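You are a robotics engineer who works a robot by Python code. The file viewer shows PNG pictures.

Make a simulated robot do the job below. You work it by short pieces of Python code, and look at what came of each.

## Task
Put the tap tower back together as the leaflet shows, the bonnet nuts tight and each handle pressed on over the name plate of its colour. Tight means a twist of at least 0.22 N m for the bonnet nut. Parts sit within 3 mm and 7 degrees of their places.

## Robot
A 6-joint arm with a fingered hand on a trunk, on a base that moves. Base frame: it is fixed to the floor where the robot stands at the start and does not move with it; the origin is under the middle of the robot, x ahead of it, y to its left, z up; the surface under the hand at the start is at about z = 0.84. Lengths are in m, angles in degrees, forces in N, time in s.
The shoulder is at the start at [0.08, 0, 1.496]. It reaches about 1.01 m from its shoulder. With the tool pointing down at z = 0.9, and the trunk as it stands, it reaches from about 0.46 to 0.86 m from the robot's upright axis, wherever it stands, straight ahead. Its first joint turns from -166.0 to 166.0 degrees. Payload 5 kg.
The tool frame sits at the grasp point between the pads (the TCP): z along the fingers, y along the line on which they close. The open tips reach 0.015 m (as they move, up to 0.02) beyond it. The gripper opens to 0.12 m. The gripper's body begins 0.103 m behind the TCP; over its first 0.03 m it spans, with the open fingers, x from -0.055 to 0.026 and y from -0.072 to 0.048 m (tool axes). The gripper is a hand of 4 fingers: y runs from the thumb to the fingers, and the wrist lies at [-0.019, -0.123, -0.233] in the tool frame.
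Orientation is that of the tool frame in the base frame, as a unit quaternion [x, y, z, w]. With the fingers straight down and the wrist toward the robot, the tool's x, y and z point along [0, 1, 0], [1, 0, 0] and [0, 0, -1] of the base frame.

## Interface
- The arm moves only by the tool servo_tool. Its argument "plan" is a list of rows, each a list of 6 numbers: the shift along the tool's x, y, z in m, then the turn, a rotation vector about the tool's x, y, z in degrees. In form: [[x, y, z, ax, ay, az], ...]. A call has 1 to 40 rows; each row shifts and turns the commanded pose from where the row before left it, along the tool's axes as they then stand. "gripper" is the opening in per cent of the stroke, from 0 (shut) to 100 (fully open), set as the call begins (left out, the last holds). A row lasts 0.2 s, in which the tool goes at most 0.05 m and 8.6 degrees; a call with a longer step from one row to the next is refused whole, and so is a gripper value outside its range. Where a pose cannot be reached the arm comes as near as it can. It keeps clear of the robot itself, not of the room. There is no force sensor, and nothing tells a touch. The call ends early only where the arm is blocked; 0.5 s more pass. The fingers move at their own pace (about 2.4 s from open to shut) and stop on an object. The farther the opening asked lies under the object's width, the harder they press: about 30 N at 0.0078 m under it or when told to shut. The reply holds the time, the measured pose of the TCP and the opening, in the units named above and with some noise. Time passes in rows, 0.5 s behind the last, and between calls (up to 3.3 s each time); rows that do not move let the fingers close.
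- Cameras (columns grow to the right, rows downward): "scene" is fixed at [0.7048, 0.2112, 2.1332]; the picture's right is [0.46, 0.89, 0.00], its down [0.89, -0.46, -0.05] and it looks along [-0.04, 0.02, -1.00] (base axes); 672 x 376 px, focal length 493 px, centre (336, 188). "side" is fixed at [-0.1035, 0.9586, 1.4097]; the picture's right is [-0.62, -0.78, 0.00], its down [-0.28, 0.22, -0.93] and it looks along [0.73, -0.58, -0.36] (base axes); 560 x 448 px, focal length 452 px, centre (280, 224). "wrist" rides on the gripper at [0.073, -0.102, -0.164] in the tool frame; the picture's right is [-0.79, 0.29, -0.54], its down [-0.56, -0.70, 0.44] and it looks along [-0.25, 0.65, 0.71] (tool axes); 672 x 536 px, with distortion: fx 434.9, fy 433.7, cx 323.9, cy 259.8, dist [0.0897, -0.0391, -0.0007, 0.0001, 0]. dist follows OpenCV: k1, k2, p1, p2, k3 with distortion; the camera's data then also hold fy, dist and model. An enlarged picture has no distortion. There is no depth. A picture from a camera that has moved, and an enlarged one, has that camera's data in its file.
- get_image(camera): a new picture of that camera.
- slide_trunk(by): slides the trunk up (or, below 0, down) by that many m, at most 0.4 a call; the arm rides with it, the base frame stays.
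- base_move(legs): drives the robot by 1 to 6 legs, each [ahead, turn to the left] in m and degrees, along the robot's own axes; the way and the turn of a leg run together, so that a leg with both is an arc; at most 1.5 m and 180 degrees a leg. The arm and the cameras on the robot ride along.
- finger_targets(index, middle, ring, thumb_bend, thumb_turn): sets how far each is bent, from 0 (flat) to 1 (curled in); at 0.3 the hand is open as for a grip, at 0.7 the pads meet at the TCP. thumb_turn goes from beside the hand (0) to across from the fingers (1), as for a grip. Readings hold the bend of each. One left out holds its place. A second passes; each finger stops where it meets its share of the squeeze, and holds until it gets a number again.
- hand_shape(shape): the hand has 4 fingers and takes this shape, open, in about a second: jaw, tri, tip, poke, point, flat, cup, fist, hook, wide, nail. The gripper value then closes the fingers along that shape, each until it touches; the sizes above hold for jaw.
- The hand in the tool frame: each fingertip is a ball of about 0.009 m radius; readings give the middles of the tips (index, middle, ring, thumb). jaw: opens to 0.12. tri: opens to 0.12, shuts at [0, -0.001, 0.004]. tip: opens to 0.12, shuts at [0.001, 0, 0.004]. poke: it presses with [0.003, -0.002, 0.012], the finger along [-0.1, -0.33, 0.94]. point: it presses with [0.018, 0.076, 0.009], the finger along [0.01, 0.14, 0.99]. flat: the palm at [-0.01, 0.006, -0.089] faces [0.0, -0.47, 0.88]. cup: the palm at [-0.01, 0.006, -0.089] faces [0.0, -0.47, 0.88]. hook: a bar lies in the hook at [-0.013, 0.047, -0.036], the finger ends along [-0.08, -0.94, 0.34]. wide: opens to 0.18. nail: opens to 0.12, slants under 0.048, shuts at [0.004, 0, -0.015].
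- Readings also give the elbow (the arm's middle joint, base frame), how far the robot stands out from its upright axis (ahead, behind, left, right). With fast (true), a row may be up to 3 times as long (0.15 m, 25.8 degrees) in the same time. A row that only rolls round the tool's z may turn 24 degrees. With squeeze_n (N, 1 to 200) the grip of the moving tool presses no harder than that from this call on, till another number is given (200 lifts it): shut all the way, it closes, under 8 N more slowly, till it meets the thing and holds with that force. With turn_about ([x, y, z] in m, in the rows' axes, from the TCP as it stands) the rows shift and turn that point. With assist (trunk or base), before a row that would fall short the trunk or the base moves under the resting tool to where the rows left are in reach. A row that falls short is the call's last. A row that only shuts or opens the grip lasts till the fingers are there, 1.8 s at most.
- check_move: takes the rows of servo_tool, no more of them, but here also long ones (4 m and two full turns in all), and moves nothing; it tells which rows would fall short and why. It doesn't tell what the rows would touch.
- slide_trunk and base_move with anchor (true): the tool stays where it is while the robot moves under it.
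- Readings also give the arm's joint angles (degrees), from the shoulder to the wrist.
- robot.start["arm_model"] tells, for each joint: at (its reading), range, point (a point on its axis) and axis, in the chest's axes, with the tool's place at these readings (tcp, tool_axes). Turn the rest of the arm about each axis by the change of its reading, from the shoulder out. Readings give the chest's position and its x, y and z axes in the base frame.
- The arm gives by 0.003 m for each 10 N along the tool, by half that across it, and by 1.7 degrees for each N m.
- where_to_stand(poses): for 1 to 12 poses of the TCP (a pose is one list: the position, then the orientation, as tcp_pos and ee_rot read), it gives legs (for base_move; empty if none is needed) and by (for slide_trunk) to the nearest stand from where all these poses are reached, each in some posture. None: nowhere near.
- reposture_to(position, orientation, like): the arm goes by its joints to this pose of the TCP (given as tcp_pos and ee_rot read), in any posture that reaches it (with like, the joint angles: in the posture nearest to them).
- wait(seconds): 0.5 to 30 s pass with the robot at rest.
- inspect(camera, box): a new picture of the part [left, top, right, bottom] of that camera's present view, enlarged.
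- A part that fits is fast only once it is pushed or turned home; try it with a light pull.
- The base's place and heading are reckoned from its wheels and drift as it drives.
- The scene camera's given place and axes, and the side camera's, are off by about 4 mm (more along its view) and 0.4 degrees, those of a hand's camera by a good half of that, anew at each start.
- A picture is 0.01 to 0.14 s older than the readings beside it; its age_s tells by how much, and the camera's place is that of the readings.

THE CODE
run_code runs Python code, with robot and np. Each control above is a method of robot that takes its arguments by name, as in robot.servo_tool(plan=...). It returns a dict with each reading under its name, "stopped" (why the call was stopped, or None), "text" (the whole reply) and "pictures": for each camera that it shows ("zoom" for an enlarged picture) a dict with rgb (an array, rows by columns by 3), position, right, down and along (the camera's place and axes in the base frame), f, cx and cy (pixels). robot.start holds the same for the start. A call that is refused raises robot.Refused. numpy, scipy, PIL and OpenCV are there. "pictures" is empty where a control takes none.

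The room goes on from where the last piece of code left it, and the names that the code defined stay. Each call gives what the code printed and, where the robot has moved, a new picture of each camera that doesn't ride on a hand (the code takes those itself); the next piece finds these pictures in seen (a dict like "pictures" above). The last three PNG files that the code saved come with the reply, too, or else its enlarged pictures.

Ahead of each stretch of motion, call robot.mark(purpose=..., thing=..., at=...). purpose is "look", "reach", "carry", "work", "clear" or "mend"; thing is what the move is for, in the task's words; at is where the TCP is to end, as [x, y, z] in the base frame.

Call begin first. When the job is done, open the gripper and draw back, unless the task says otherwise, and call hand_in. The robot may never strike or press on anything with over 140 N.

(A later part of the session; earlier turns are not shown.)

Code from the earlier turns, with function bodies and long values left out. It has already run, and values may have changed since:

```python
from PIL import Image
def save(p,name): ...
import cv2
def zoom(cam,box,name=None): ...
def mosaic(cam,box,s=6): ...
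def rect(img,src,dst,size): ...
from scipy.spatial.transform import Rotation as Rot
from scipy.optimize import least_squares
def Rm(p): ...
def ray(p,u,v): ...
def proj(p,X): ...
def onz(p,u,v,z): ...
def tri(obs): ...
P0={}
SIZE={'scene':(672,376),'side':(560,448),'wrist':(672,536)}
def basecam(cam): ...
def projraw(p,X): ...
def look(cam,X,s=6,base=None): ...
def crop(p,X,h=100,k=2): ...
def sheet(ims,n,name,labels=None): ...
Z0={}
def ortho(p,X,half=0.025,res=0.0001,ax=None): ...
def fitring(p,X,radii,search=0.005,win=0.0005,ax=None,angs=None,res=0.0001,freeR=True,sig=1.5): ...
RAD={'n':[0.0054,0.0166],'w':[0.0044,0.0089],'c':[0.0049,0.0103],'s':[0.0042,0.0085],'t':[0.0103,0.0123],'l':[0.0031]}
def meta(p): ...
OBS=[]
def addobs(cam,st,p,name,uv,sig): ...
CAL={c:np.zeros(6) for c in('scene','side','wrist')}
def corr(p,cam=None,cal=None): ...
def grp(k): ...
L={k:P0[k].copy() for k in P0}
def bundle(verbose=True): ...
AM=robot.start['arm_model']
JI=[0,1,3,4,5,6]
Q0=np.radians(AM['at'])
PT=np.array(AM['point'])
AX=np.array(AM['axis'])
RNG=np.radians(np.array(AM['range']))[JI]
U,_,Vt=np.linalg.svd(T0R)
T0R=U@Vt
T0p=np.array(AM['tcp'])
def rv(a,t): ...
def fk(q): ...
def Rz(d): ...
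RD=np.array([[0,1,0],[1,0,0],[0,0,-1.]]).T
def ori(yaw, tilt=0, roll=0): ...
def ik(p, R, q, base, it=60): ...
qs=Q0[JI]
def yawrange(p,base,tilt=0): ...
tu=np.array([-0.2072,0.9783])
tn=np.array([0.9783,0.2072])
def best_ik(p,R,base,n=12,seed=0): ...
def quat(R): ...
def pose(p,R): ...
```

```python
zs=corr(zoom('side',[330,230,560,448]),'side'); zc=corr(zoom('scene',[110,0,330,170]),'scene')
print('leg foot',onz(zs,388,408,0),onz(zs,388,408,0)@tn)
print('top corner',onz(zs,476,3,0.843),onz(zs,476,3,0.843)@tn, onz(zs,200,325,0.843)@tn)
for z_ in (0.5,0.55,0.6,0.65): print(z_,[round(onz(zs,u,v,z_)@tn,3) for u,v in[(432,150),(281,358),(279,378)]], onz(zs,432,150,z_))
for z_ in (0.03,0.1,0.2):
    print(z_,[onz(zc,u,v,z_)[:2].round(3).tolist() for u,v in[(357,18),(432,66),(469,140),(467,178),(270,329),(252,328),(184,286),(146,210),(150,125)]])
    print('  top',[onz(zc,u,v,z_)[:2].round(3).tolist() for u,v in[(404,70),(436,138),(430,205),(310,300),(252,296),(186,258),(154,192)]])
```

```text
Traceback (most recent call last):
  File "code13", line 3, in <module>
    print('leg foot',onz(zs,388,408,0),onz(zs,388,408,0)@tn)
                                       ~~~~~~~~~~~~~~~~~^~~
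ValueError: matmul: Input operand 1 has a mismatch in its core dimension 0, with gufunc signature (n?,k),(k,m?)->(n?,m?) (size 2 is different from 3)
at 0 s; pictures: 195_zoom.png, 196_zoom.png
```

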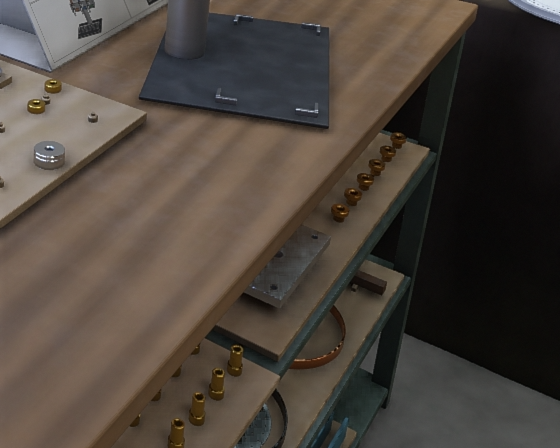

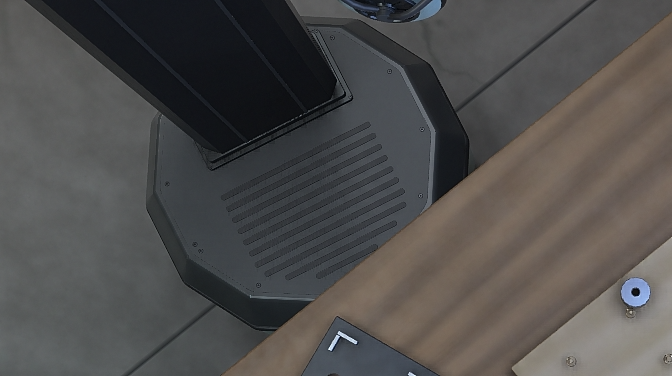

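```python
def nopic(): Image.new('RGB',(8,8)).save('n.png')
tn3=np.r_[tn,0]
print('leg foot',onz(zs,388,408,0),onz(zs,388,408,0)@tn3)
print('top corner',onz(zs,476,3,0.843),onz(zs,476,3,0.843)@tn3, onz(zs,200,315,0.843)@tn3)
for z_ in (0.5,0.55,0.6,0.65): print(z_,[round(onz(zs,u,v,z_)@tn3,3) for u,v in[(432,150),(281,358),(279,378)]], onz(zs,432,150,z_))
for z_ in (0.03,0.1,0.2):
    print(z_,[onz(zc,u,v,z_)[:2].round(3).tolist() for u,v in[(357,18),(432,66),(469,140),(467,178),(270,329),(252,328),(184,286),(146,210),(150,125)]])
    print('  top',[onz(zc,u,v,z_)[:2].round(3).tolist() for u,v in[(404,70),(436,138),(430,205),(310,300),(252,296),(186,258),(154,192)]])
```

```text
leg foot [ 0.4976 -0.5097  0.    ] 0.38115191250879765
top corner [ 0.4941 -0.5223  0.843 ] 0.3751777950559487 0.3746179027301522
0.5 [np.float64(0.418), np.float64(0.419), np.float64(0.406)] [ 0.5603 -0.6273  0.5   ]
0.55 [np.float64(0.401), np.float64(0.401), np.float64(0.39)] [ 0.5239 -0.5401  0.55  ]
0.6 [np.float64(0.383), np.float64(0.384), np.float64(0.373)] [ 0.4876 -0.4529  0.6   ]
0.65 [np.float64(0.366), np.float64(0.366), np.float64(0.356)] [ 0.4512 -0.3657  0.65  ]
0.03 [[-0.286, 0.207], [-0.133, 0.295], [0.031, 0.292], [0.096, 0.255], [0.184, -0.219], [0.166, -0.249], [0.032, -0.33], [-0.135, -0.329], [-0.282, -0.248]]
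  top [[-0.151, 0.242], [-0.002, 0.237], [0.11, 0.166], [0.169, -0.125], [0.111, -0.221], [-0.015, -0.302], [-0.16, -0.3]]
0.1 [[-0.253, 0.208], [-0.105, 0.292], [0.054, 0.29], [0.117, 0.253], [0.202, -0.205], [0.184, -0.234], [0.055, -0.312], [-0.107, -0.311], [-0.249, -0.233]]
  top [[-0.123, 0.241], [0.022, 0.236], [0.13, 0.168], [0.187, -0.114], [0.13, -0.207], [0.009, -0.285], [-0.131, -0.283]]
0.2 [[-0.206, 0.208], [-0.065, 0.288], [0.086, 0.286], [0.146, 0.251], [0.227, -0.185], [0.21, -0.212], [0.087, -0.286], [-0.067, -0.286], [-0.202, -0.211]]
  top [[-0.082, 0.24], [0.055, 0.235], [0.159, 0.17], [0.213, -0.098], [0.159, -0.187], [0.043, -0.261], [-0.09, -0.259]]
at 0 s; pictures: none, as the robot has not moved
```

```python
def rep(nm,p,R,base):
    r=best_ik(p,R,base); print(nm,base[3],r and (np.degrees(r[0]).round(),'elbow',r[1][2].round(2),'sv',round(r[2],3)))
for h_ in (0,):
  for cz in (1.25,1.3,1.35):
    base=(-0.024,0.332,h_,cz)
    for yaw,roll in [(-70,0),(-70,10),(-70,18),(-60,12)]:
        rep(f'wC {yaw} {roll}',L['wC'],ori(yaw,0,roll),base)
    for yaw,roll in [(-65,0),(-65,10),(-65,18)]:
        rep(f'sC {yaw} {roll}',L['sC'],ori(yaw,0,roll),base)
    for dz in (0,0.07): rep(f't3 {dz}',L['t3']+[0,0,dz],ori(-60,0,15),base)
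    rep('tray',[0.52,-0.065,0.875],ori(33,35),base)
    rep('hG',L['hG'],ori(30,0),base)
for cz in (1.45,):
    base=(-0.024,0.332,0,cz)
    print([(k,dz,(yawrange(L[k]+[0,0,dz],base) or [None])[0]) for k in('t1','t2','t3') for dz in (0,0.07)])
    print([(k,(yawrange(L[k],base) or [None])[0]) for k in('sA','sB','wA','wB','nutA','nutB','nutC','lA','lB','lC','cA','cB','cC')])
```

```text
wC -70 0 1.25 None
wC -70 10 1.25 (array([ -6.,  72.,  12., -36., -69.,  88.]), 'elbow', array([0.45, 0.37, 1.16]), 'sv', np.float64(0.0))
wC -70 18 1.25 (array([ -5.,  57.,  42., -33., -75.,  83.]), 'elbow', array([0.42, 0.36, 1.06]), 'sv', np.float64(0.067))
wC -60 12 1.25 (array([ -4.,  59.,  40., -29., -73.,  70.]), 'elbow', array([0.42, 0.36, 1.07]), 'sv', np.float64(0.061))
sC -65 0 1.25 None
sC -65 10 1.25 (array([-17.,  65.,  29., -36., -80.,  88.]), 'elbow', array([0.42, 0.45, 1.11]), 'sv', np.float64(0.036))
sC -65 18 1.25 (array([-17.,  55.,  47., -35., -81.,  87.]), 'elbow', array([0.4 , 0.44, 1.05]), 'sv', np.float64(0.078))
t3 0 1.25 (array([  40.,   56.,   86.,   -1., -102.,   25.]), 'elbow', array([0.33, 0.1 , 1.05]), 'sv', np.float64(0.155))
t3 0.07 1.25 (array([  40.,   64.,   83.,   -1., -107.,   25.]), 'elbow', array([0.35, 0.09, 1.1 ]), 'sv', np.float64(0.149))
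tray 1.25 (array([  63.,   36.,   69.,   74., -100.,  -77.]), 'elbow', array([0.18, 0.09, 0.94]), 'sv', np.float64(0.111))
hG 1.25 (array([-32.,  65.,  44.,  -1., -73.,   2.]), 'elbow', array([0.38, 0.54, 1.12]), 'sv', np.float64(0.071))
wC -70 0 1.3 None
wC -70 10 1.3 None
wC -70 18 1.3 (array([ -5.,  58.,  33., -34., -67.,  88.]), 'elbow', array([0.42, 0.36, 1.11]), 'sv', np.float64(0.046))
wC -60 12 1.3 (array([ -4.,  60.,  29., -31., -65.,  75.]), 'elbow', array([0.43, 0.36, 1.13]), 'sv', np.float64(0.039))
sC -65 0 1.3 None
sC -65 10 1.3 None
sC -65 18 1.3 (array([-17.,  54.,  40., -36., -74.,  92.]), 'elbow', array([0.39, 0.44, 1.09]), 'sv', np.float64(0.062))
t3 0 1.3 (array([ 40.,  51.,  86.,  -1., -98.,  25.]), 'elbow', array([0.32, 0.11, 1.07]), 'sv', np.float64(0.158))
t3 0.07 1.3 (array([  40.,   58.,   85.,   -1., -104.,   25.]), 'elbow', array([0.34, 0.1 , 1.12]), 'sv', np.float64(0.154))
tray 1.3 (array([ 63.,  35.,  62.,  73., -98., -85.]), 'elbow', array([0.18, 0.1 , 0.99]), 'sv', np.float64(0.099))
hG 1.3 (array([-32.,  63.,  41.,  -2., -67.,   2.]), 'elbow', array([0.38, 0.53, 1.15]), 'sv', np.float64(0.065))
wC -70 0 1.35 None
wC -70 10 1.35 None
wC -70 18 1.35 None
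wC -60 12 1.35 None
sC -65 0 1.35 None
sC -65 10 1.35 None
sC -65 18 1.35 (array([-17.,  57.,  26., -38., -65.,  99.]), 'elbow', array([0.4 , 0.44, 1.16]), 'sv', np.float64(0.031))
t3 0 1.35 (array([ 40.,  46.,  86.,  -1., -92.,  25.]), 'elbow', array([0.3 , 0.12, 1.1 ]), 'sv', np.float64(0.159))
t3 0.07 1.35 (array([ 40.,  53.,  86.,  -1., -99.,  25.]), 'elbow', array([0.32, 0.11, 1.14]), 'sv', np.float64(0.157))
tray 1.35 (array([ 63.,  36.,  53.,  72., -95., -93.]), 'elbow', array([0.18, 0.09, 1.04]), 'sv', np.float64(0.081))
hG 1.35 (array([-32.,  62.,  35.,  -2., -60.,   3.]), 'elbow', array([0.37, 0.53, 1.19]), 'sv', np.float64(0.052))
[('t1', 0, [-95, 40]), ('t1', 0.07, [-65, 15]), ('t2', 0, [-120, 80]), ('t2', 0.07, [-100, 45]), ('t3', 0, [-125, 35]), ('t3', 0.07, [-130, 40])]
[('sA', [-25, 55]), ('sB', [-20, 40]), ('wA', [-85, 140]), ('wB', [-105, 185]), ('nutA', [-75, 150]), ('nutB', [-90, 190]), ('nutC', [-100, 115]), ('lA', [-100, 105]), ('lB', [-105, 90]), ('lC', [-100, 75]), ('cA', [-155, 150]), ('cB', [-130, 105]), ('cC', [-120, 80])]
at 0 s; pictures: none, as the robot has not moved
```

```python
robot.mark(purpose="reach",thing="black seal for the first tap",at=[0.785,0.566,0.87])
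r=robot.base_move(legs=[[0,-80],[-0.362,0],[0.052,80]]); print(r['text'])
```

```text
t: 10.6
tcp_pos: [0.4727, 0.8397, 1.2034]
ee_rot: [0.703, 0.711, -0.001, 0.0]
grip_width: 0.1199
shape: jaw
bend: [0.3, 0.3, 0.3, 0.3, 0.97]
fingertips: [[0.0079, 0.0683, 0.0042], [-0.0146, 0.0688, 0.0051], [-0.0356, 0.069, 0.0002], [-0.0001, -0.069, 0.0025]]
joint angles: [-58.7, 43.0, 0.0, 91.8, -33.2, -110.0, 40.2]
elbow: [0.2139, 0.5907, 1.2253]
trunk travel left (down, up): [-0.775, 0.065]
robot x, y, heading: [-0.0227, 0.3204, 0.8]
stands out: [0.593, 0.296, 0.602, 0.338]
chest position: [-0.0231, 0.3235, 1.4958]
chest axes: [[0.9999, 0.0123, -0.0002], [-0.0123, 0.9999, -0.0003], [0.0002, 0.0003, 1.0]]
at 11 s; pictures: scene, side
```

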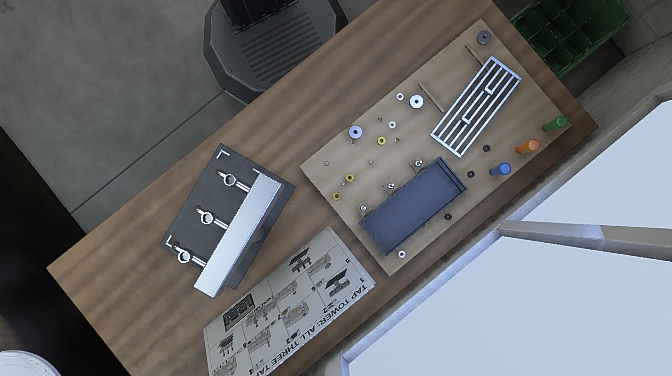

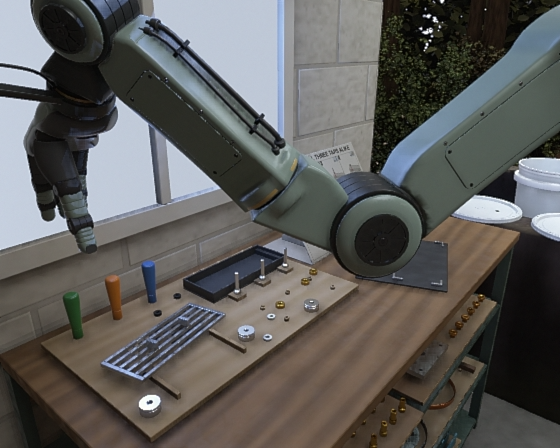

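```python
LOG=[]
def note(r):
    global last
    last=r; LOG.append({k:v for k,v in r.items() if k!='pictures'}); return r
note(r)
r=note(robot.slide_trunk(by=-0.045)); print(r['text'])
r=note(robot.hand_shape(shape="nail")); print(r['text'])
W1=basecam('wrist'); print(meta(W1))
tcp=np.array(r['tcp_pos'])
a=zoom('side',[0,60,200,260]); b=zoom('wrist',[0,0,672,536])
sheet([a,b],2,'a.png')
```

```text
t: 11.8
tcp_pos: [0.4724, 0.8395, 1.1573]
ee_rot: [0.703, 0.711, -0.001, 0.0]
grip_width: 0.1199
shape: jaw
bend: [0.3, 0.3, 0.3, 0.3, 0.97]
fingertips: [[0.0079, 0.0683, 0.0042], [-0.0146, 0.0688, 0.0051], [-0.0356, 0.069, 0.0002], [-0.0001, -0.069, 0.0025]]
joint angles: [-58.8, 43.0, 0.0, 91.8, -33.2, -110.0, 40.2]
elbow: [0.2134, 0.5896, 1.1819]
trunk travel left (down, up): [-0.73, 0.11]
robot x, y, heading: [-0.0227, 0.3204, 0.7]
stands out: [0.592, 0.296, 0.602, 0.338]
chest position: [-0.0217, 0.3227, 1.4515]
chest axes: [[0.9999, 0.0109, 0.0001], [-0.0109, 0.9999, -0.0001], [-0.0001, 0.0001, 1.0]]
t: 12.7
tcp_pos: [0.4722, 0.8393, 1.157]
ee_rot: [0.703, 0.711, -0.001, 0.0]
grip_width: 0.1163
shape: nail
bend: [0.32, 0.9, 0.94, 0.3, 0.97]
fingertips: [[0.0004, 0.0639, 0.0052], [-0.013, -0.0031, -0.0499], [-0.0333, -0.0075, -0.0628], [0.0003, -0.0699, 0.0026]]
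joint angles: [-58.8, 43.0, 0.0, 91.8, -33.2, -110.0, 40.2]
elbow: [0.2143, 0.5883, 1.18]
trunk travel left (down, up): [-0.73, 0.11]
robot x, y, heading: [-0.0227, 0.3204, 0.7]
stands out: [0.576, 0.296, 0.602, 0.338]
chest position: [-0.0216, 0.3228, 1.4515]
chest axes: [[0.9999, 0.011, 0.0], [-0.011, 0.9999, -0.0002], [0.0, 0.0002, 1.0]]
{'position': array([0.3696, 0.9128, 1.3218]), 'right': array([ 0.2969, -0.7868,  0.5412]), 'down': array([-0.6937, -0.5671, -0.4441]), 'along': array([ 0.6563, -0.2436, -0.7141]), 'f': 434.9, 'cx': 323.9, 'cy': 259.8, 'fy': 433.7, 'dist': array([ 0.0897, -0.0391, -0.0007,  0.0001,  0.    ]), 'model': 'radial', 'age_s': 0.031, 'cam': 'wrist'}
at 13 s; pictures: scene, side, a.png
```

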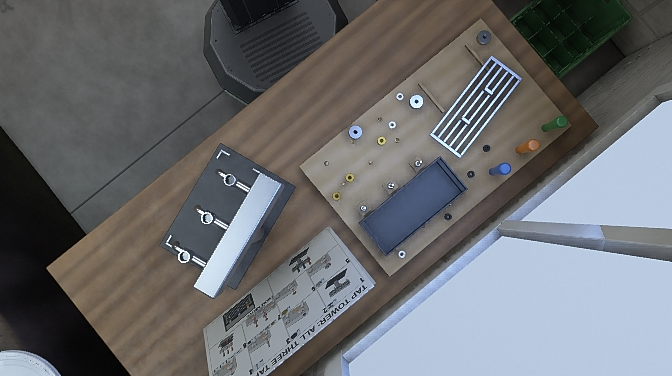

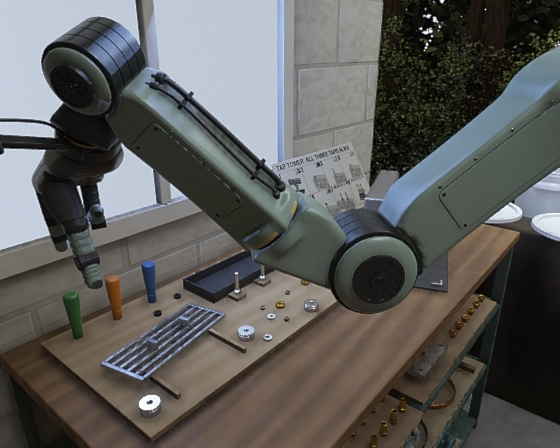

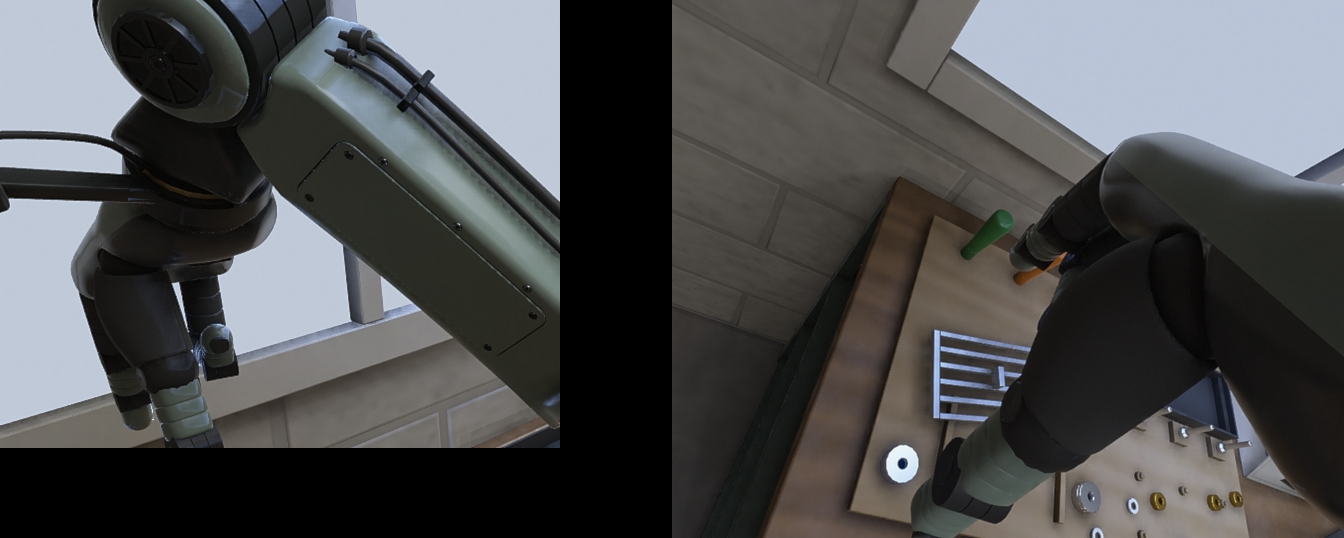

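```python
ST=[0]
def wfit(k,X=None,search=0.003,base=None,cam='wrist'):
    X=L[k] if X is None else X
    b=base or basecam(cam); bc=corr(b)
    u,v=projraw(bc,X); W,H=SIZE[cam]
    if not(8<u<W-8 and 8<v<H-8) or (X-bc['position'])@bc['along']<0.05: return None
    dist=(X-bc['position'])@bc['along']; rad=max(RAD[k[0]])+search+0.003
    s=float(np.clip(0.8*H/(2*rad*b['f']/dist),1,6))
    z=look(cam,X,s=s,base=bc); zc=corr(z)
    f=fitring(zc,X,RAD[k[0]],search=search); f['z']=z; f['dist']=dist; return f
ims=[];lab=[];F1={}
f=wfit('nutA',search=0.025); d=f['X']-L['nutA']; print(d,f['R'],f['rms'])
for k in ['nutA','nutB','wA','wB','cA','cB','cC','lB','lC']:
    f=wfit(k,L[k]+d,search=0.008)
    if f: F1[k]=f; ims.append(f['vis']);lab.append(k); print(k,(f['X']-L[k])*1e3,f['R']*1e3,round(f['rms']*1e3,3))
sheet(ims,9,'a.png',lab)
```

```text
[0.0025 0.0038 0.    ] [0.0054 0.0167] 5.434296948620663e-05
nutA [2.4949 3.7728 0.    ] [ 5.4508 16.6972] 0.051
nutB [1.976  4.0818 0.    ] [ 5.4039 16.6659] 0.1
wB [1.6824 4.5387 0.    ] [4.4089 9.0103] 0.025
cA [1.6398 4.668  0.    ] [ 5.0341 10.3306] 0.051
cB [1.3509 5.0824 0.    ] [ 5.0432 10.3147] 0.049
cC [1.1404 5.3638 0.    ] [ 4.9896 10.268 ] 0.076
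lB [1.4734 4.0865 0.    ] [3.011] 0.046
lC [-0.3758  7.5285  0.    ] [2.9091] 0.082
at 13 s; pictures: a.png
```

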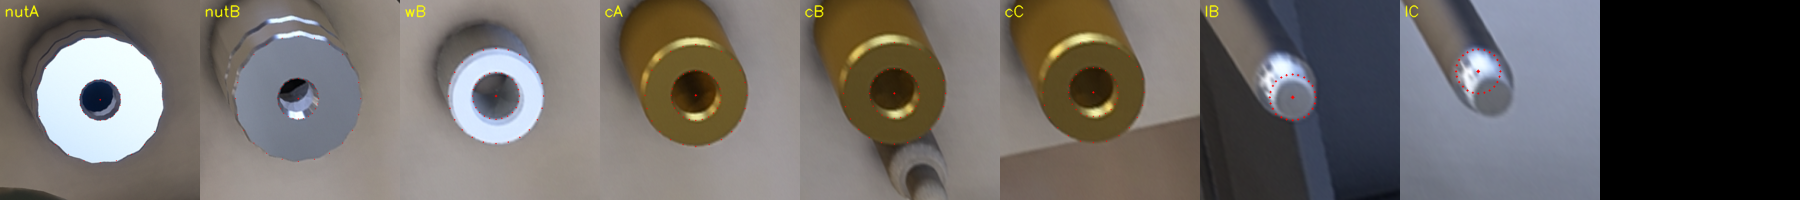

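```python
for k,f in F1.items():
    if k[0]!='l': addobs('wrist',1,f['z'],k,f['uv'],0.00015*f['z']['f']/f['dist'])
ST=[1]; TB=np.zeros(3); STD={}; TC=np.array([0.6,0.35,0])
def corr(p,cam=None,cal=None,tb=None,old=False,d2=None):
    cam=cam or p['cam']; d=(cal or CAL)[cam]; R=Rm(p); q=dict(p)
    pos=np.array(p['position'])+R@d[:3]; R2=R@Rot.from_rotvec(d[3:]).as_matrix()
    if d2 is not None: pos=pos+d2[:3]; R2=Rot.from_rotvec(d2[3:]).as_matrix()@R2
    if cam!='wrist' or old:
        t=TB if tb is None else tb; Z=rv([0,0,1],t[2]); pos=Z@(pos-TC)+TC+[t[0],t[1],0]; R2=Z@R2
    q['position']=pos; q['right'],q['down'],q['along']=R2.T; return q
SN=[0.0004,0.0006]
def bundle(verbose=True):
    global TB
    names=sorted({o['name'] for o in OBS}); gs=sorted({grp(k) for k in names}); sts=sorted({o['st'] for o in OBS if o['cam']=='wrist'}); n=len(names)
    x0=np.r_[CAL['scene'],CAL['side'],CAL['wrist'],TB,np.ravel([L[k][:2] for k in names]),[np.mean([L[k][2] for k in names if grp(k)==g]) for g in gs],np.ravel([STD.get(s,np.zeros(6)) for s in sts])]
    G={}
    for o in OBS: G.setdefault((o['cam'],o['st']),[]).append(o)
    GG=[(c,s,v[0]['p'],np.array([names.index(o['name']) for o in v]),np.array([[(o['uv'][0]-o['p']['cx'])/o['p']['f'],(o['uv'][1]-o['p']['cy'])/o['p']['f']] for o in v]),np.array([o['p']['f']/o['sig'] for o in v])) for (c,s),v in G.items()]
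    gi=np.array([gs.index(grp(k)) for k in names]); o0=21+2*n+len(gs)
    def unpack(x):
        return {'scene':x[:6],'side':x[6:12],'wrist':x[12:18]},x[18:21],np.c_[x[21:21+2*n].reshape(-1,2),x[21+2*n:o0][gi]],{s:x[o0+6*i:o0+6*i+6] for i,s in enumerate(sts)}
    pr=np.r_[[.003,.003,.005],[.005]*3,[.003,.003,.005],[.005]*3,[.002,.002,.003],[.003]*3,[.01,.01,.01]]
    def f(x):
        cal,tb,l,sd=unpack(x); out=[]
        for c,s,p,idx,m,w in GG:
            q=corr(p,c,cal,tb,old=(s==0),d2=sd[s] if c=='wrist' else None)
            cc=(l[idx]-q['position'])@np.array([q['right'],q['down'],q['along']]).T
            out.append(((cc[:,:2]/cc[:,2:]-m)*w[:,None]).ravel())
        return np.r_[np.concatenate(out),x[:21]/pr,x[o0:]/np.tile([SN[0]]*3+[SN[1]]*3,len(sts))]
    so=least_squares(f,x0,loss='soft_l1',x_scale=0.001,f_scale=1.5)
    cal,tb,l,sd_=unpack(so.x); CAL.update({k:v.copy() for k,v in cal.items()}); TB=tb.copy(); L.update({k:l[i] for i,k in enumerate(names)}); STD.update(sd_)
    sd=np.sqrt(np.diag(np.linalg.inv(so.jac.T@so.jac)))
    if verbose:
        for i,c in enumerate(cal): print(c,(cal[c][:3]*1e3).round(2),np.degrees(cal[c][3:]).round(3),'sd',(sd[6*i:6*i+3]*1e3).round(2))
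        print('TB',TB*1e3,'rms',np.sqrt(np.mean(so.fun**2)).round(2),'sd xy',(sd[21:23]*1e3).round(2),'z',(sd[o0-1]*1e3).round(2))
        for s in sts[-4:]: print('  st',s,(STD[s][:3]*1e3).round(2),np.degrees(STD[s][3:]).round(3))
    return so
bundle()
W0=Z0['wrist','nutB']
RTC=T0R.T@Rm(W0); PTC=np.array([0.073,-0.102,-0.164])
def campose():
    b=basecam('wrist'); R=Rm(b)@RTC.T; return np.array(b['position'])-R@PTC,R
def BASE():
    a=np.array(last['chest axes']); c=last['chest position']; return (c[0],c[1],np.degrees(np.arctan2(a[0][1],a[0][0])),c[2])
def qnow(): return np.radians(np.array(last['joint angles']))[JI]
def fkw():
    b=BASE(); p,R,_,_=fk(qnow()); return Rz(b[2])@p+[b[0],b[1],b[3]],Rz(b[2])@R
print(campose(),fkw())
CMD=[np.array([0.4724,0.8395,1.1577]),campose()[1]]
def traj(wps,v=0.18,w=35,acc=0.35,blend=0.04,vend=None,start=None):
    # wps: list of (p,R[,vmax]); rounded corners, smooth speed profile; returns poses per 0.2 s row
    s0=start or CMD
    P=[np.array(s0[0])]+[np.array(x[0],float) for x in wps]; Rs=[s0[1]]+[x[1] for x in wps]; V=[(x[2] if len(x)>2 else v) for x in wps]
    k=v/np.radians(w)
    Ls=[max(np.linalg.norm(P[i+1]-P[i]),k*Rot.from_matrix(Rs[i+1]@Rs[i].T).magnitude(),1e-6) for i in range(len(wps))]
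    def at(i,t): return P[i]+(P[i+1]-P[i])*t, Rot.from_rotvec(Rot.from_matrix(Rs[i+1]@Rs[i].T).as_rotvec()*t).as_matrix()@Rs[i]
    def mix(a,b,t): return a[0]+(b[0]-a[0])*t, Rot.from_rotvec(Rot.from_matrix(b[1]@a[1].T).as_rotvec()*t).as_matrix()@a[1]
    bl=blend if np.ndim(blend) else [blend]*len(wps)
    B=[0]+[min(bl[i],Ls[i]*0.5,Ls[i+1]*0.5) for i in range(len(wps)-1)]+[0]
    D=[];vm=[]
    for i in range(len(wps)):
        t0,t1=B[i]/Ls[i],1-B[i+1]/Ls[i]
        for t in np.linspace(t0,t1,max(2,int((t1-t0)*Ls[i]/0.002)),endpoint=False): D.append(at(i,t));vm.append(V[i])
        if B[i+1]>0:
            a=at(i,t1);c=at(i+1,B[i+1]/Ls[i+1]);m=(P[i+1],Rs[i+1])
            for t in np.linspace(0,1,max(3,int(2*B[i+1]/0.002)),endpoint=False): D.append(mix(mix(a,m,t),mix(m,c,t),t));vm.append(V[i] if t<0.5 else V[i+1])
    D.append((P[-1],Rs[-1]));vm.append(V[-1])
    ds=np.array([max(np.linalg.norm(D[i+1][0]-D[i][0]),k*Rot.from_matrix(D[i+1][1]@D[i][1].T).magnitude(),1e-9) for i in range(len(D)-1)])
    u=np.array(vm,float);u[0]=0.01;u[-1]=min(0.01,u[-1])
    for i in range(1,len(u)): u[i]=min(u[i],np.sqrt(u[i-1]**2+2*acc*ds[i-1]))
    for i in range(len(u)-2,-1,-1): u[i]=min(u[i],np.sqrt(u[i+1]**2+2*acc*ds[i]))
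    T=np.r_[0,np.cumsum(ds/(0.5*(u[1:]+u[:-1])))]; n=max(1,int(np.ceil(T[-1]/0.2)))
    out=[]
    for t in np.linspace(0,T[-1],n+1)[1:]:
        i=min(np.searchsorted(T,t)-1,len(ds)-1); i=max(i,0); out.append(mix(D[i],D[i+1],min(1,(t-T[i])/(T[i+1]-T[i]))))
    return out
def rows_of(tr,start=None):
    p,R=start or CMD; rows=[]
    for p2,R2 in tr:
        rows.append([float(x) for x in np.r_[R.T@(p2-p),np.degrees(Rot.from_matrix(R.T@R2).as_rotvec())]]); p,R=p2,R2
    return rows
def simik(tr,base=None,q=None,verbose=True):
    q=qnow() if q is None else q; b=base or BASE(); mx=0;em=0;mg=999;ez=9;sm=9
    for p,R in tr:
        q2,e,ps,s=ik(p,R,q,b); mx=max(mx,np.degrees(np.abs(q2-q).max())); q=q2; em=max(em,e); mg=min(mg,np.degrees(np.minimum(q-RNG[:,0],RNG[:,1]-q)).min()); ez=min(ez,ps[2][2]); sm=min(sm,s)
    if verbose: print(f'rows {len(tr)} ikerr {em*1e3:.1f} maxdq {mx:.0f} limit margin {mg:.0f} min elbow z {ez:.2f} sv {sm:.3f} q_end',np.degrees(q).round())
    return em,mx,mg,q
def ypr(R):
    M=R@RD.T; a=Rot.from_matrix(M).as_euler('ZYX',degrees=True); return np.array([a[0],-a[1],a[2]])
def state():
    p,R=campose(); print('t',last['t'],'cmd',CMD[0],ypr(CMD[1]).round(1),'| read-cmd',((np.array(last['tcp_pos'])-CMD[0])*1e3).round(1),'cam-cmd',((p-CMD[0])*1e3).round(1),np.degrees(Rot.from_matrix(R@CMD[1].T).as_rotvec()).round(2),'fk-cmd',((fkw()[0]-CMD[0])*1e3).round(1),'chest',last['chest position'][2])
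    print('  grip',last['grip_width'],'tips',last['fingertips'][0],last['fingertips'][3],'stopped',last['stopped'])
def run(tr,pre=0,post=0,check=True,**kw):
    rows=[[0.]*6]*pre+rows_of(tr)+[[0.]*6]*post
    if check and len(tr):
        em,mx,mg,_=simik(tr); assert em<0.002 and mx<30,'ik'
    assert len(rows)<=40
    r=note(robot.servo_tool(plan=rows,**kw))
    if len(tr): CMD[0],CMD[1]=tr[-1][0].copy(),tr[-1][1].copy()
    LOG[-1]['cmd']=(CMD[0].copy(),CMD[1].copy()); LOG[-1]['cp']=campose()
    if r['stopped']: print('STOPPED',r['text'])
    state(); return r
def go(wps,pre=0,post=0,gripper=None,squeeze_n=None,**kw):
    k={}
    if gripper is not None: k['gripper']=float(gripper)
    if squeeze_n is not None: k['squeeze_n']=squeeze_n
    return run(traj(wps,**kw) if len(wps) else [],pre,post,**k)
print(L['sB'],L['sA'],L['t1'])
R_=ori(-8); tr=traj([([0.75,0.572,1.02],R_),([L['sB'][0],L['sB'][1],0.915],R_)],blend=0.08)
simik(tr); print(robot.check_move(plan=rows_of(tr))['text']); nopic()
```

```text
scene [ 0.88  3.5  -0.51] [-0.061  0.073  0.295] sd [2.38 3.44 4.05]
side [0.01 0.09 5.27] [-0.163 -0.11   0.03 ] sd [2.13 2.3  3.89]
wrist [-0.89  0.8  -5.05] [-0.073  0.03  -0.073] sd [1.74 1.73 3.1 ]
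TB [ 2.1112  3.3583 -1.2034] rms 0.35 sd xy [2.82 2.08] z 3.65
  st 0 [-0.07  0.03 -0.04] [0.004 0.005 0.   ]
  st 1 [-0.   -0.01  0.05] [-0.008 -0.003 -0.   ]
(array([0.4725, 0.8413, 1.1577]), array([[-0.0118,  0.9999,  0.0006],
       [ 0.9999,  0.0118,  0.0017],
       [ 0.0017,  0.0006, -1.    ]])) (array([0.473 , 0.8387, 1.1593]), array([[-0.011 ,  0.9999, -0.0005],
       [ 0.9999,  0.011 , -0.0003],
       [-0.0003, -0.0005, -1.    ]]))
[0.7876 0.5689 0.8646] [0.7469 0.6367 0.8646] [0.5457 0.042  1.0755]
rows 17 ikerr 0.1 maxdq 8 limit margin 6 min elbow z 1.15 sv 0.079 q_end [-21.  44.  46. -21. -58.  36.]
every row is in reach
fingertips at the last pose, as now bent (base frame): [[0.851, 0.56, 0.911], [0.782, 0.558, 0.966], [0.775, 0.537, 0.979], [0.718, 0.579, 0.914]]
at 13 s; pictures: scene, side, n.png
```

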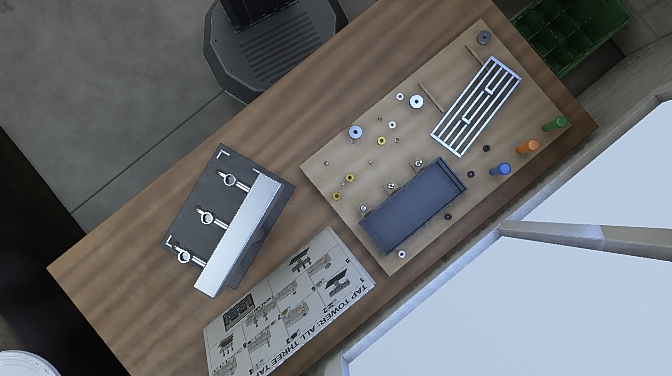

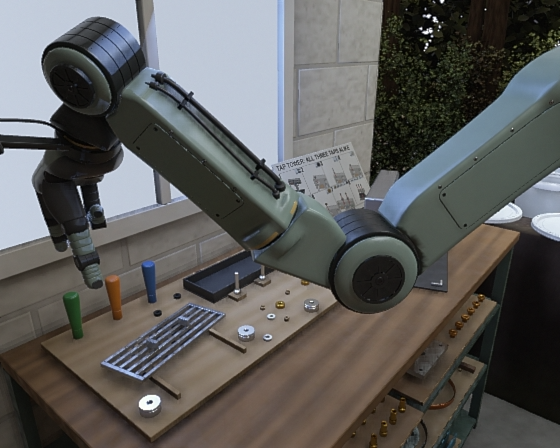

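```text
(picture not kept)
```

```python
SN[:]=[0.001,0.0015]
CMD[0]=np.array([0.4727,0.8391,1.1584]); CMD[1]=ori(0.65)
robot.mark(purpose="reach",thing="black seal for the first tap",at=[0.787,0.569,0.86])
R_=ori(-8)
r=go([([0.75,0.572,1.02],R_),([L['sB'][0],L['sB'][1],0.915],R_)],blend=0.08,gripper=24)
print(r['text'])
a=look('side',CMD[0]+[0,0,0.02],s=3.5); b=zoom('wrist',[0,0,672,536])
sheet([a,b],2,'a.png')
```

```text
rows 17 ikerr 0.1 maxdq 8 limit margin 5 min elbow z 1.15 sv 0.079 q_end [-21.  44.  46. -21. -58.  36.]
t 16.6 cmd [0.7876 0.5689 0.915 ] [-8. -0.  0.] | read-cmd [-1.4  1.5  1.6] cam-cmd [-1.2  1.6  0.9] [0.12 0.13 0.38] fk-cmd [-0.9 -0.3  1.6] chest 1.4515
  grip 0.0285 tips [0.0042, 0.0227, -0.0153] [0.0033, -0.0247, -0.0162] stopped None
t: 16.6
tcp_pos: [0.7862, 0.5704, 0.9166]
ee_rot: [0.754, 0.657, 0.0, -0.003]
grip_width: 0.0285
shape: nail
bend: [0.71, 0.93, 0.95, 0.48, 1.0]
fingertips: [[0.0042, 0.0227, -0.0153], [-0.012, -0.0043, -0.0565], [-0.0333, -0.0083, -0.0642], [0.0033, -0.0247, -0.0162]]
joint angles: [-21.2, 44.1, 0.0, 46.3, -20.1, -58.9, 35.1]
elbow: [0.3467, 0.4373, 1.1857]
joints allow a turn about the tool's z of: [20.0, -60.0]
trunk travel left (down, up): [-0.73, 0.11]
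robot x, y, heading: [-0.0227, 0.3204, 0.7]
stands out: [0.887, 0.296, 0.346, 0.338]
chest position: [-0.0215, 0.3226, 1.4515]
chest axes: [[0.9999, 0.011, -0.0001], [-0.011, 0.9999, -0.0001], [0.0001, 0.0001, 1.0]]
at 17 s; pictures: scene, side, a.png
```

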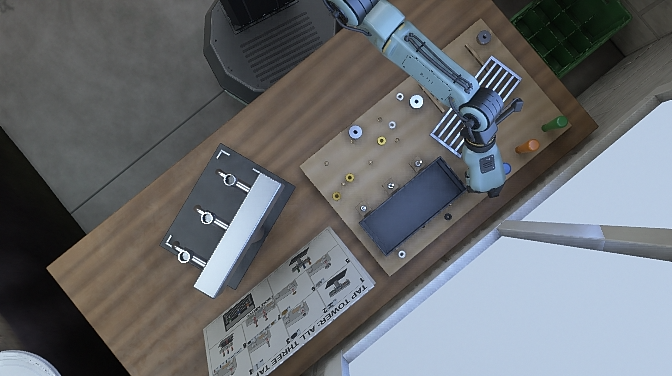

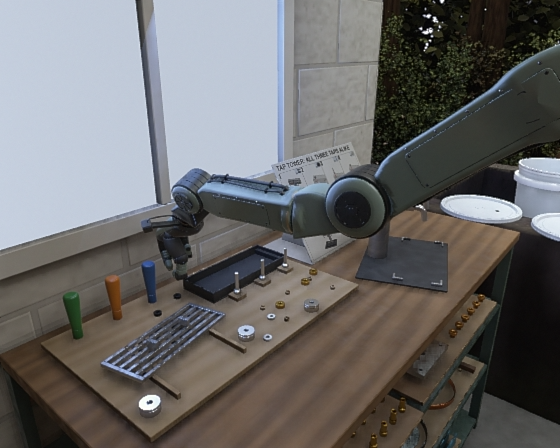

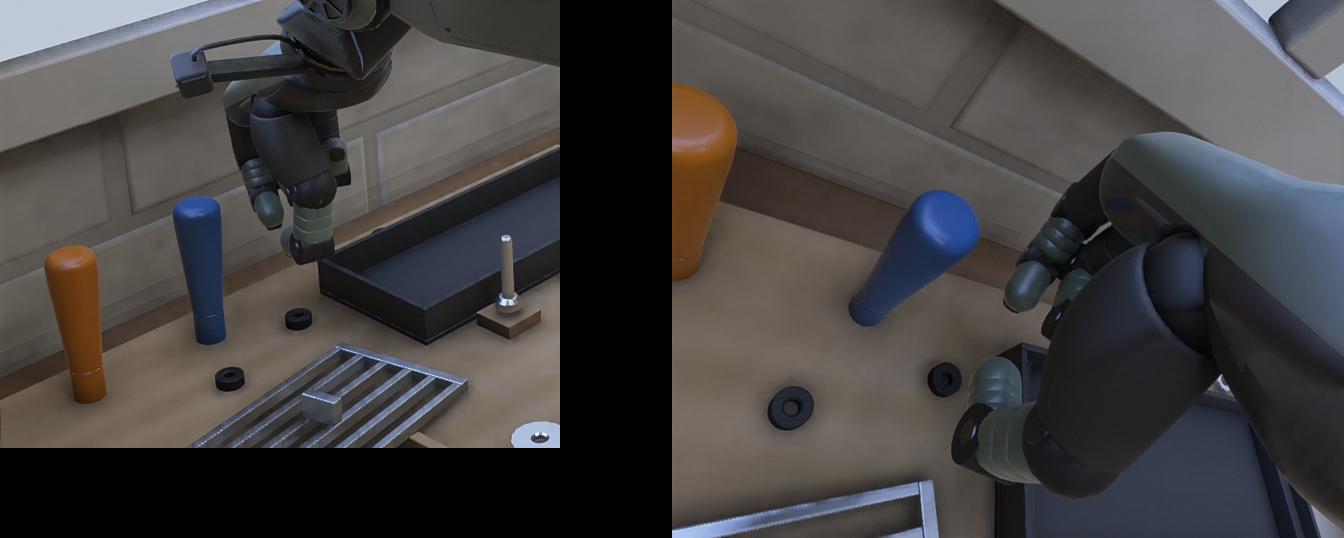

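```python
def ball(p,X,r,im,col=(255,0,0)):
    u,v=proj(p,X); d=(np.array(X)-p['position'])@p['along']; cv2.circle(im,(int(u),int(v)),int(r*p['f']/d),col,1,cv2.LINE_AA); cv2.circle(im,(int(u),int(v)),2,col,-1)
def tipsw(pose=None):
    p,R=pose or campose(); return [p+R@np.array(t) for t in last['fingertips']]
T=tipsw(); mid=(T[0]+T[3])/2
a=corr(look('side',mid,s=6)); b=corr(look('wrist',mid,s=2.2))
ia=a['rgb'].copy();ib=b['rgb'].copy()
for t in T: ball(a,t,0.009,ia);ball(b,t,0.009,ib)
sheet([cv2.resize(ia,None,fx=1.2,fy=1.2),ib],2,'a.png')
ST[0]=2;F2={}
for k in('sA','sB'):
    f=wfit(k,search=0.005);F2[k]=f;print(k,(f['X']-L[k])*1e3,f['R']*1e3,f['rms']*1e3)
sheet([F2[k]['vis'] for k in F2],2,'b.png')
```

```text
sA [-0.4173 -0.9358  0.    ] [4.3254 8.6755] 0.09641656007410404
sB [-0.3618 -1.3354  0.    ] [4.3444 8.6115] 0.10276270360261251
at 17 s; pictures: a.png, b.png
```

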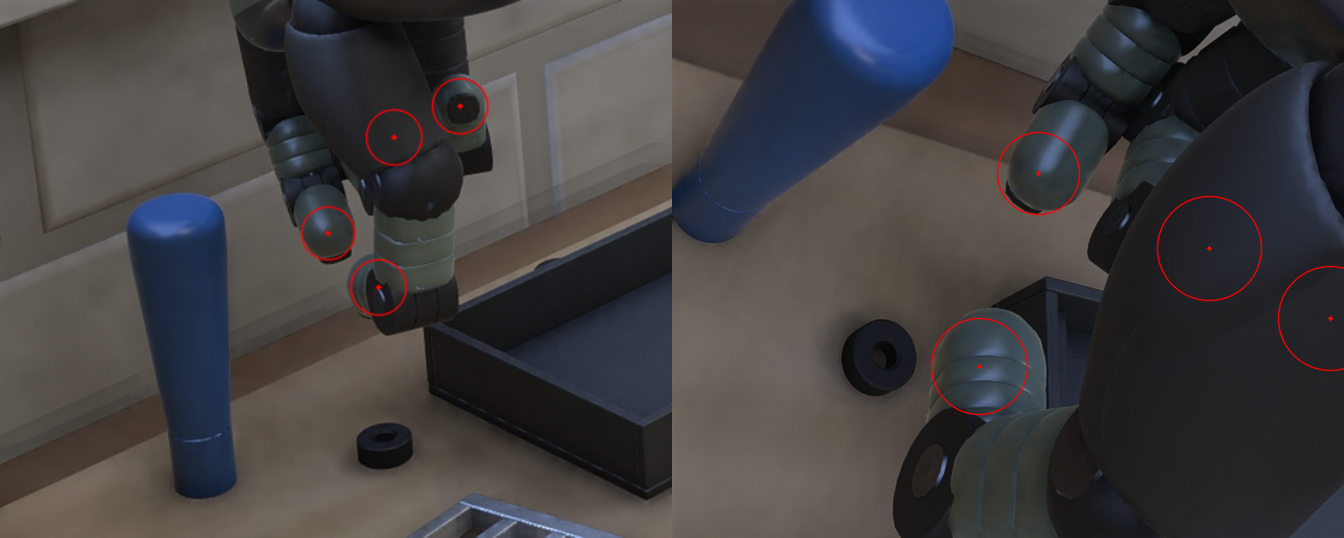

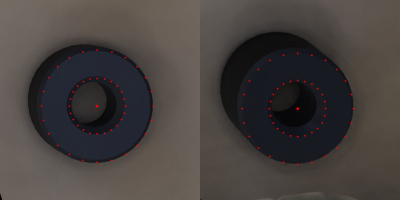

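```python
for k,f in F2.items(): addobs('wrist',2,f['z'],k,f['uv'],0.00015*f['z']['f']/f['dist'])
bundle()
def truepose(st=None):
    p,R=campose(); d=STD.get(ST[0] if st is None else st,np.zeros(6)); b=basecam('wrist')
    dR=Rot.from_rotvec(d[3:]).as_matrix(); R2=dR@R
    return np.array(b['position'])+d[:3]-R2@PTC,R2
p,R=truepose(); e=p-CMD[0]; print('err',e*1e3,ypr(R),L['sB'],L['bd1'])
ZB=L['bd1'][2]
PIN=np.array([0.0038,-0.001,-0.0157])
tgt=np.r_[L['sB'][:2],ZB+0.0105]-R@PIN
print(tgt)
r=go([(tgt-e+[0,0,0.012],CMD[1],0.08),(tgt-e,CMD[1],0.025)],blend=0.005)
T=tipsw(); mid=(T[0]+T[3])/2
a=corr(look('side',mid,s=6)); b=corr(look('wrist',mid,s=3))
sheet([crop(a,mid,135,2),b],2,'a.png')
```

```text
scene [0.87 2.68 0.06] [-0.05   0.077  0.318] sd [2.34 2.91 3.15]
side [-0.19 -0.03  5.21] [-0.158 -0.09   0.04 ] sd [2.19 2.15 3.21]
wrist [-0.76  0.9  -5.1 ] [-0.078  0.025 -0.034] sd [1.75 1.75 3.03]
TB [ 2.0221  2.716  -1.8025] rms 0.34 sd xy [2.58 2.14] z 2.83
  st 0 [-0.4   0.14  0.14] [0.014 0.014 0.006]
  st 1 [-0.07 -0.3   0.24] [-0.041 -0.005 -0.028]
  st 2 [ 0.05  0.27 -0.31] [0.01  0.002 0.015]
err [-1.1024  1.9516  0.5908] [-7.6095 -0.1448  0.1127] [0.7868 0.5683 0.8653] [0.4365 0.788  0.856 ]
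[0.7872 0.5645 0.8508]
rows 7 ikerr 0.0 maxdq 5 limit margin 21 min elbow z 1.19 sv 0.026 q_end [-21.  50.  23. -26. -43.  44.]
t 18.3 cmd [0.7883 0.5625 0.8502] [-8. -0.  0.] | read-cmd [1.2 1.  5.3] cam-cmd [1.2 1.4 5.5] [ 0.04 -0.37  0.26] fk-cmd [1.1 0.7 3.6] chest 1.4507
  grip 0.0285 tips [0.0042, 0.0227, -0.0153] [0.0033, -0.0247, -0.0162] stopped None
at 18 s; pictures: scene, side, a.png
```

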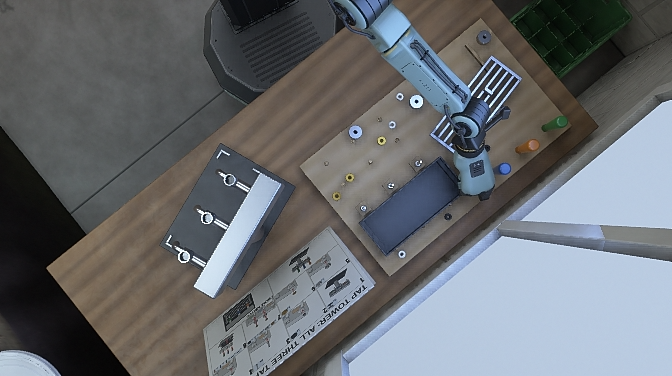

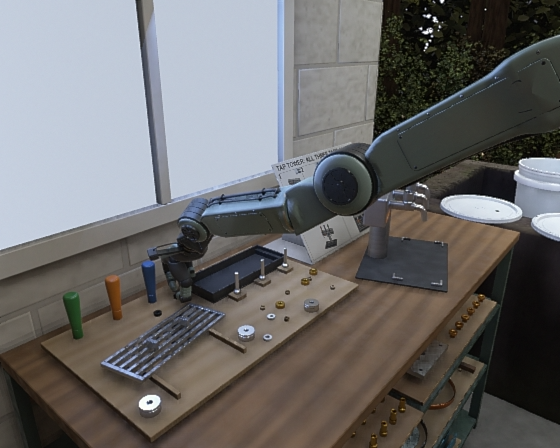

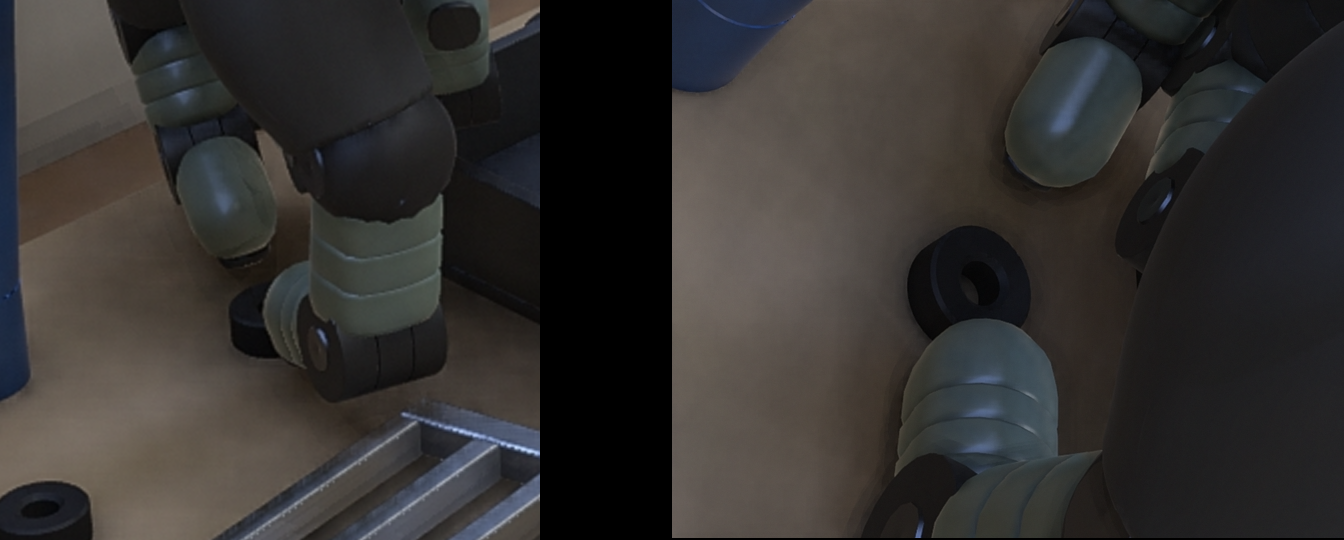

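```python
print(last['text'])
p,R=campose()
print('tray corner in tool',R.T@(L['tr2']-p), 'gr3',R.T@(P0['gr3']+[0.008,0.005,-0.004]-p))
a=corr(look('side',L['tr2'],s=6)); b=corr(look('wrist',L['tr2'],s=3)); c=corr(look('scene',L['tr2'],s=6))
ims=[]
for q in (a,b,c):
    q=crop(q,L['tr2'],130 if q is not b else 260,2 if q is not b else 1); im=q['rgb'].copy()
    for k in ('tr1','tr3'):
        cv2.line(im,tuple(proj(q,L['tr2']).astype(int)),tuple(proj(q,L['tr2']+(L[k]-L['tr2'])*0.3).astype(int)),(255,0,0),1)
    ims.append(im)
sheet(ims,3,'a.png')
print(robot.check_move(plan=[[0,0,0.004,0,0,0]]*3)['text'])
```

```text
t: 18.3
tcp_pos: [0.7895, 0.5635, 0.8555]
ee_rot: [0.753, 0.658, 0.001, 0.002]
grip_width: 0.0285
shape: nail
bend: [0.71, 0.93, 0.95, 0.48, 1.0]
fingertips: [[0.0042, 0.0227, -0.0153], [-0.012, -0.0043, -0.0565], [-0.0333, -0.0083, -0.0642], [0.0033, -0.0247, -0.0162]]
joint angles: [-20.6, 49.7, 0.0, 24.3, -25.3, -43.2, 42.8]
elbow: [0.3674, 0.4465, 1.2175]
joints allow a turn about the tool's z of: [0.0, -40.0]
trunk travel left (down, up): [-0.73, 0.11]
robot x, y, heading: [-0.0227, 0.3204, 0.7]
stands out: [0.89, 0.296, 0.339, 0.338]
chest position: [-0.0234, 0.3238, 1.4507]
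chest axes: [[0.9999, 0.011, 0.0012], [-0.011, 0.9999, 0.0003], [-0.0012, -0.0003, 1.0]]
tray corner in tool [-0.0228  0.0293 -0.0293] gr3 [-0.0052 -0.0526 -0.0104]
every row is in reach
fingertips at the last pose, as now bent (base frame): [[0.811, 0.564, 0.854], [0.782, 0.552, 0.895], [0.776, 0.532, 0.904], [0.765, 0.57, 0.855]]
at 18 s; pictures: scene, side, a.png
```

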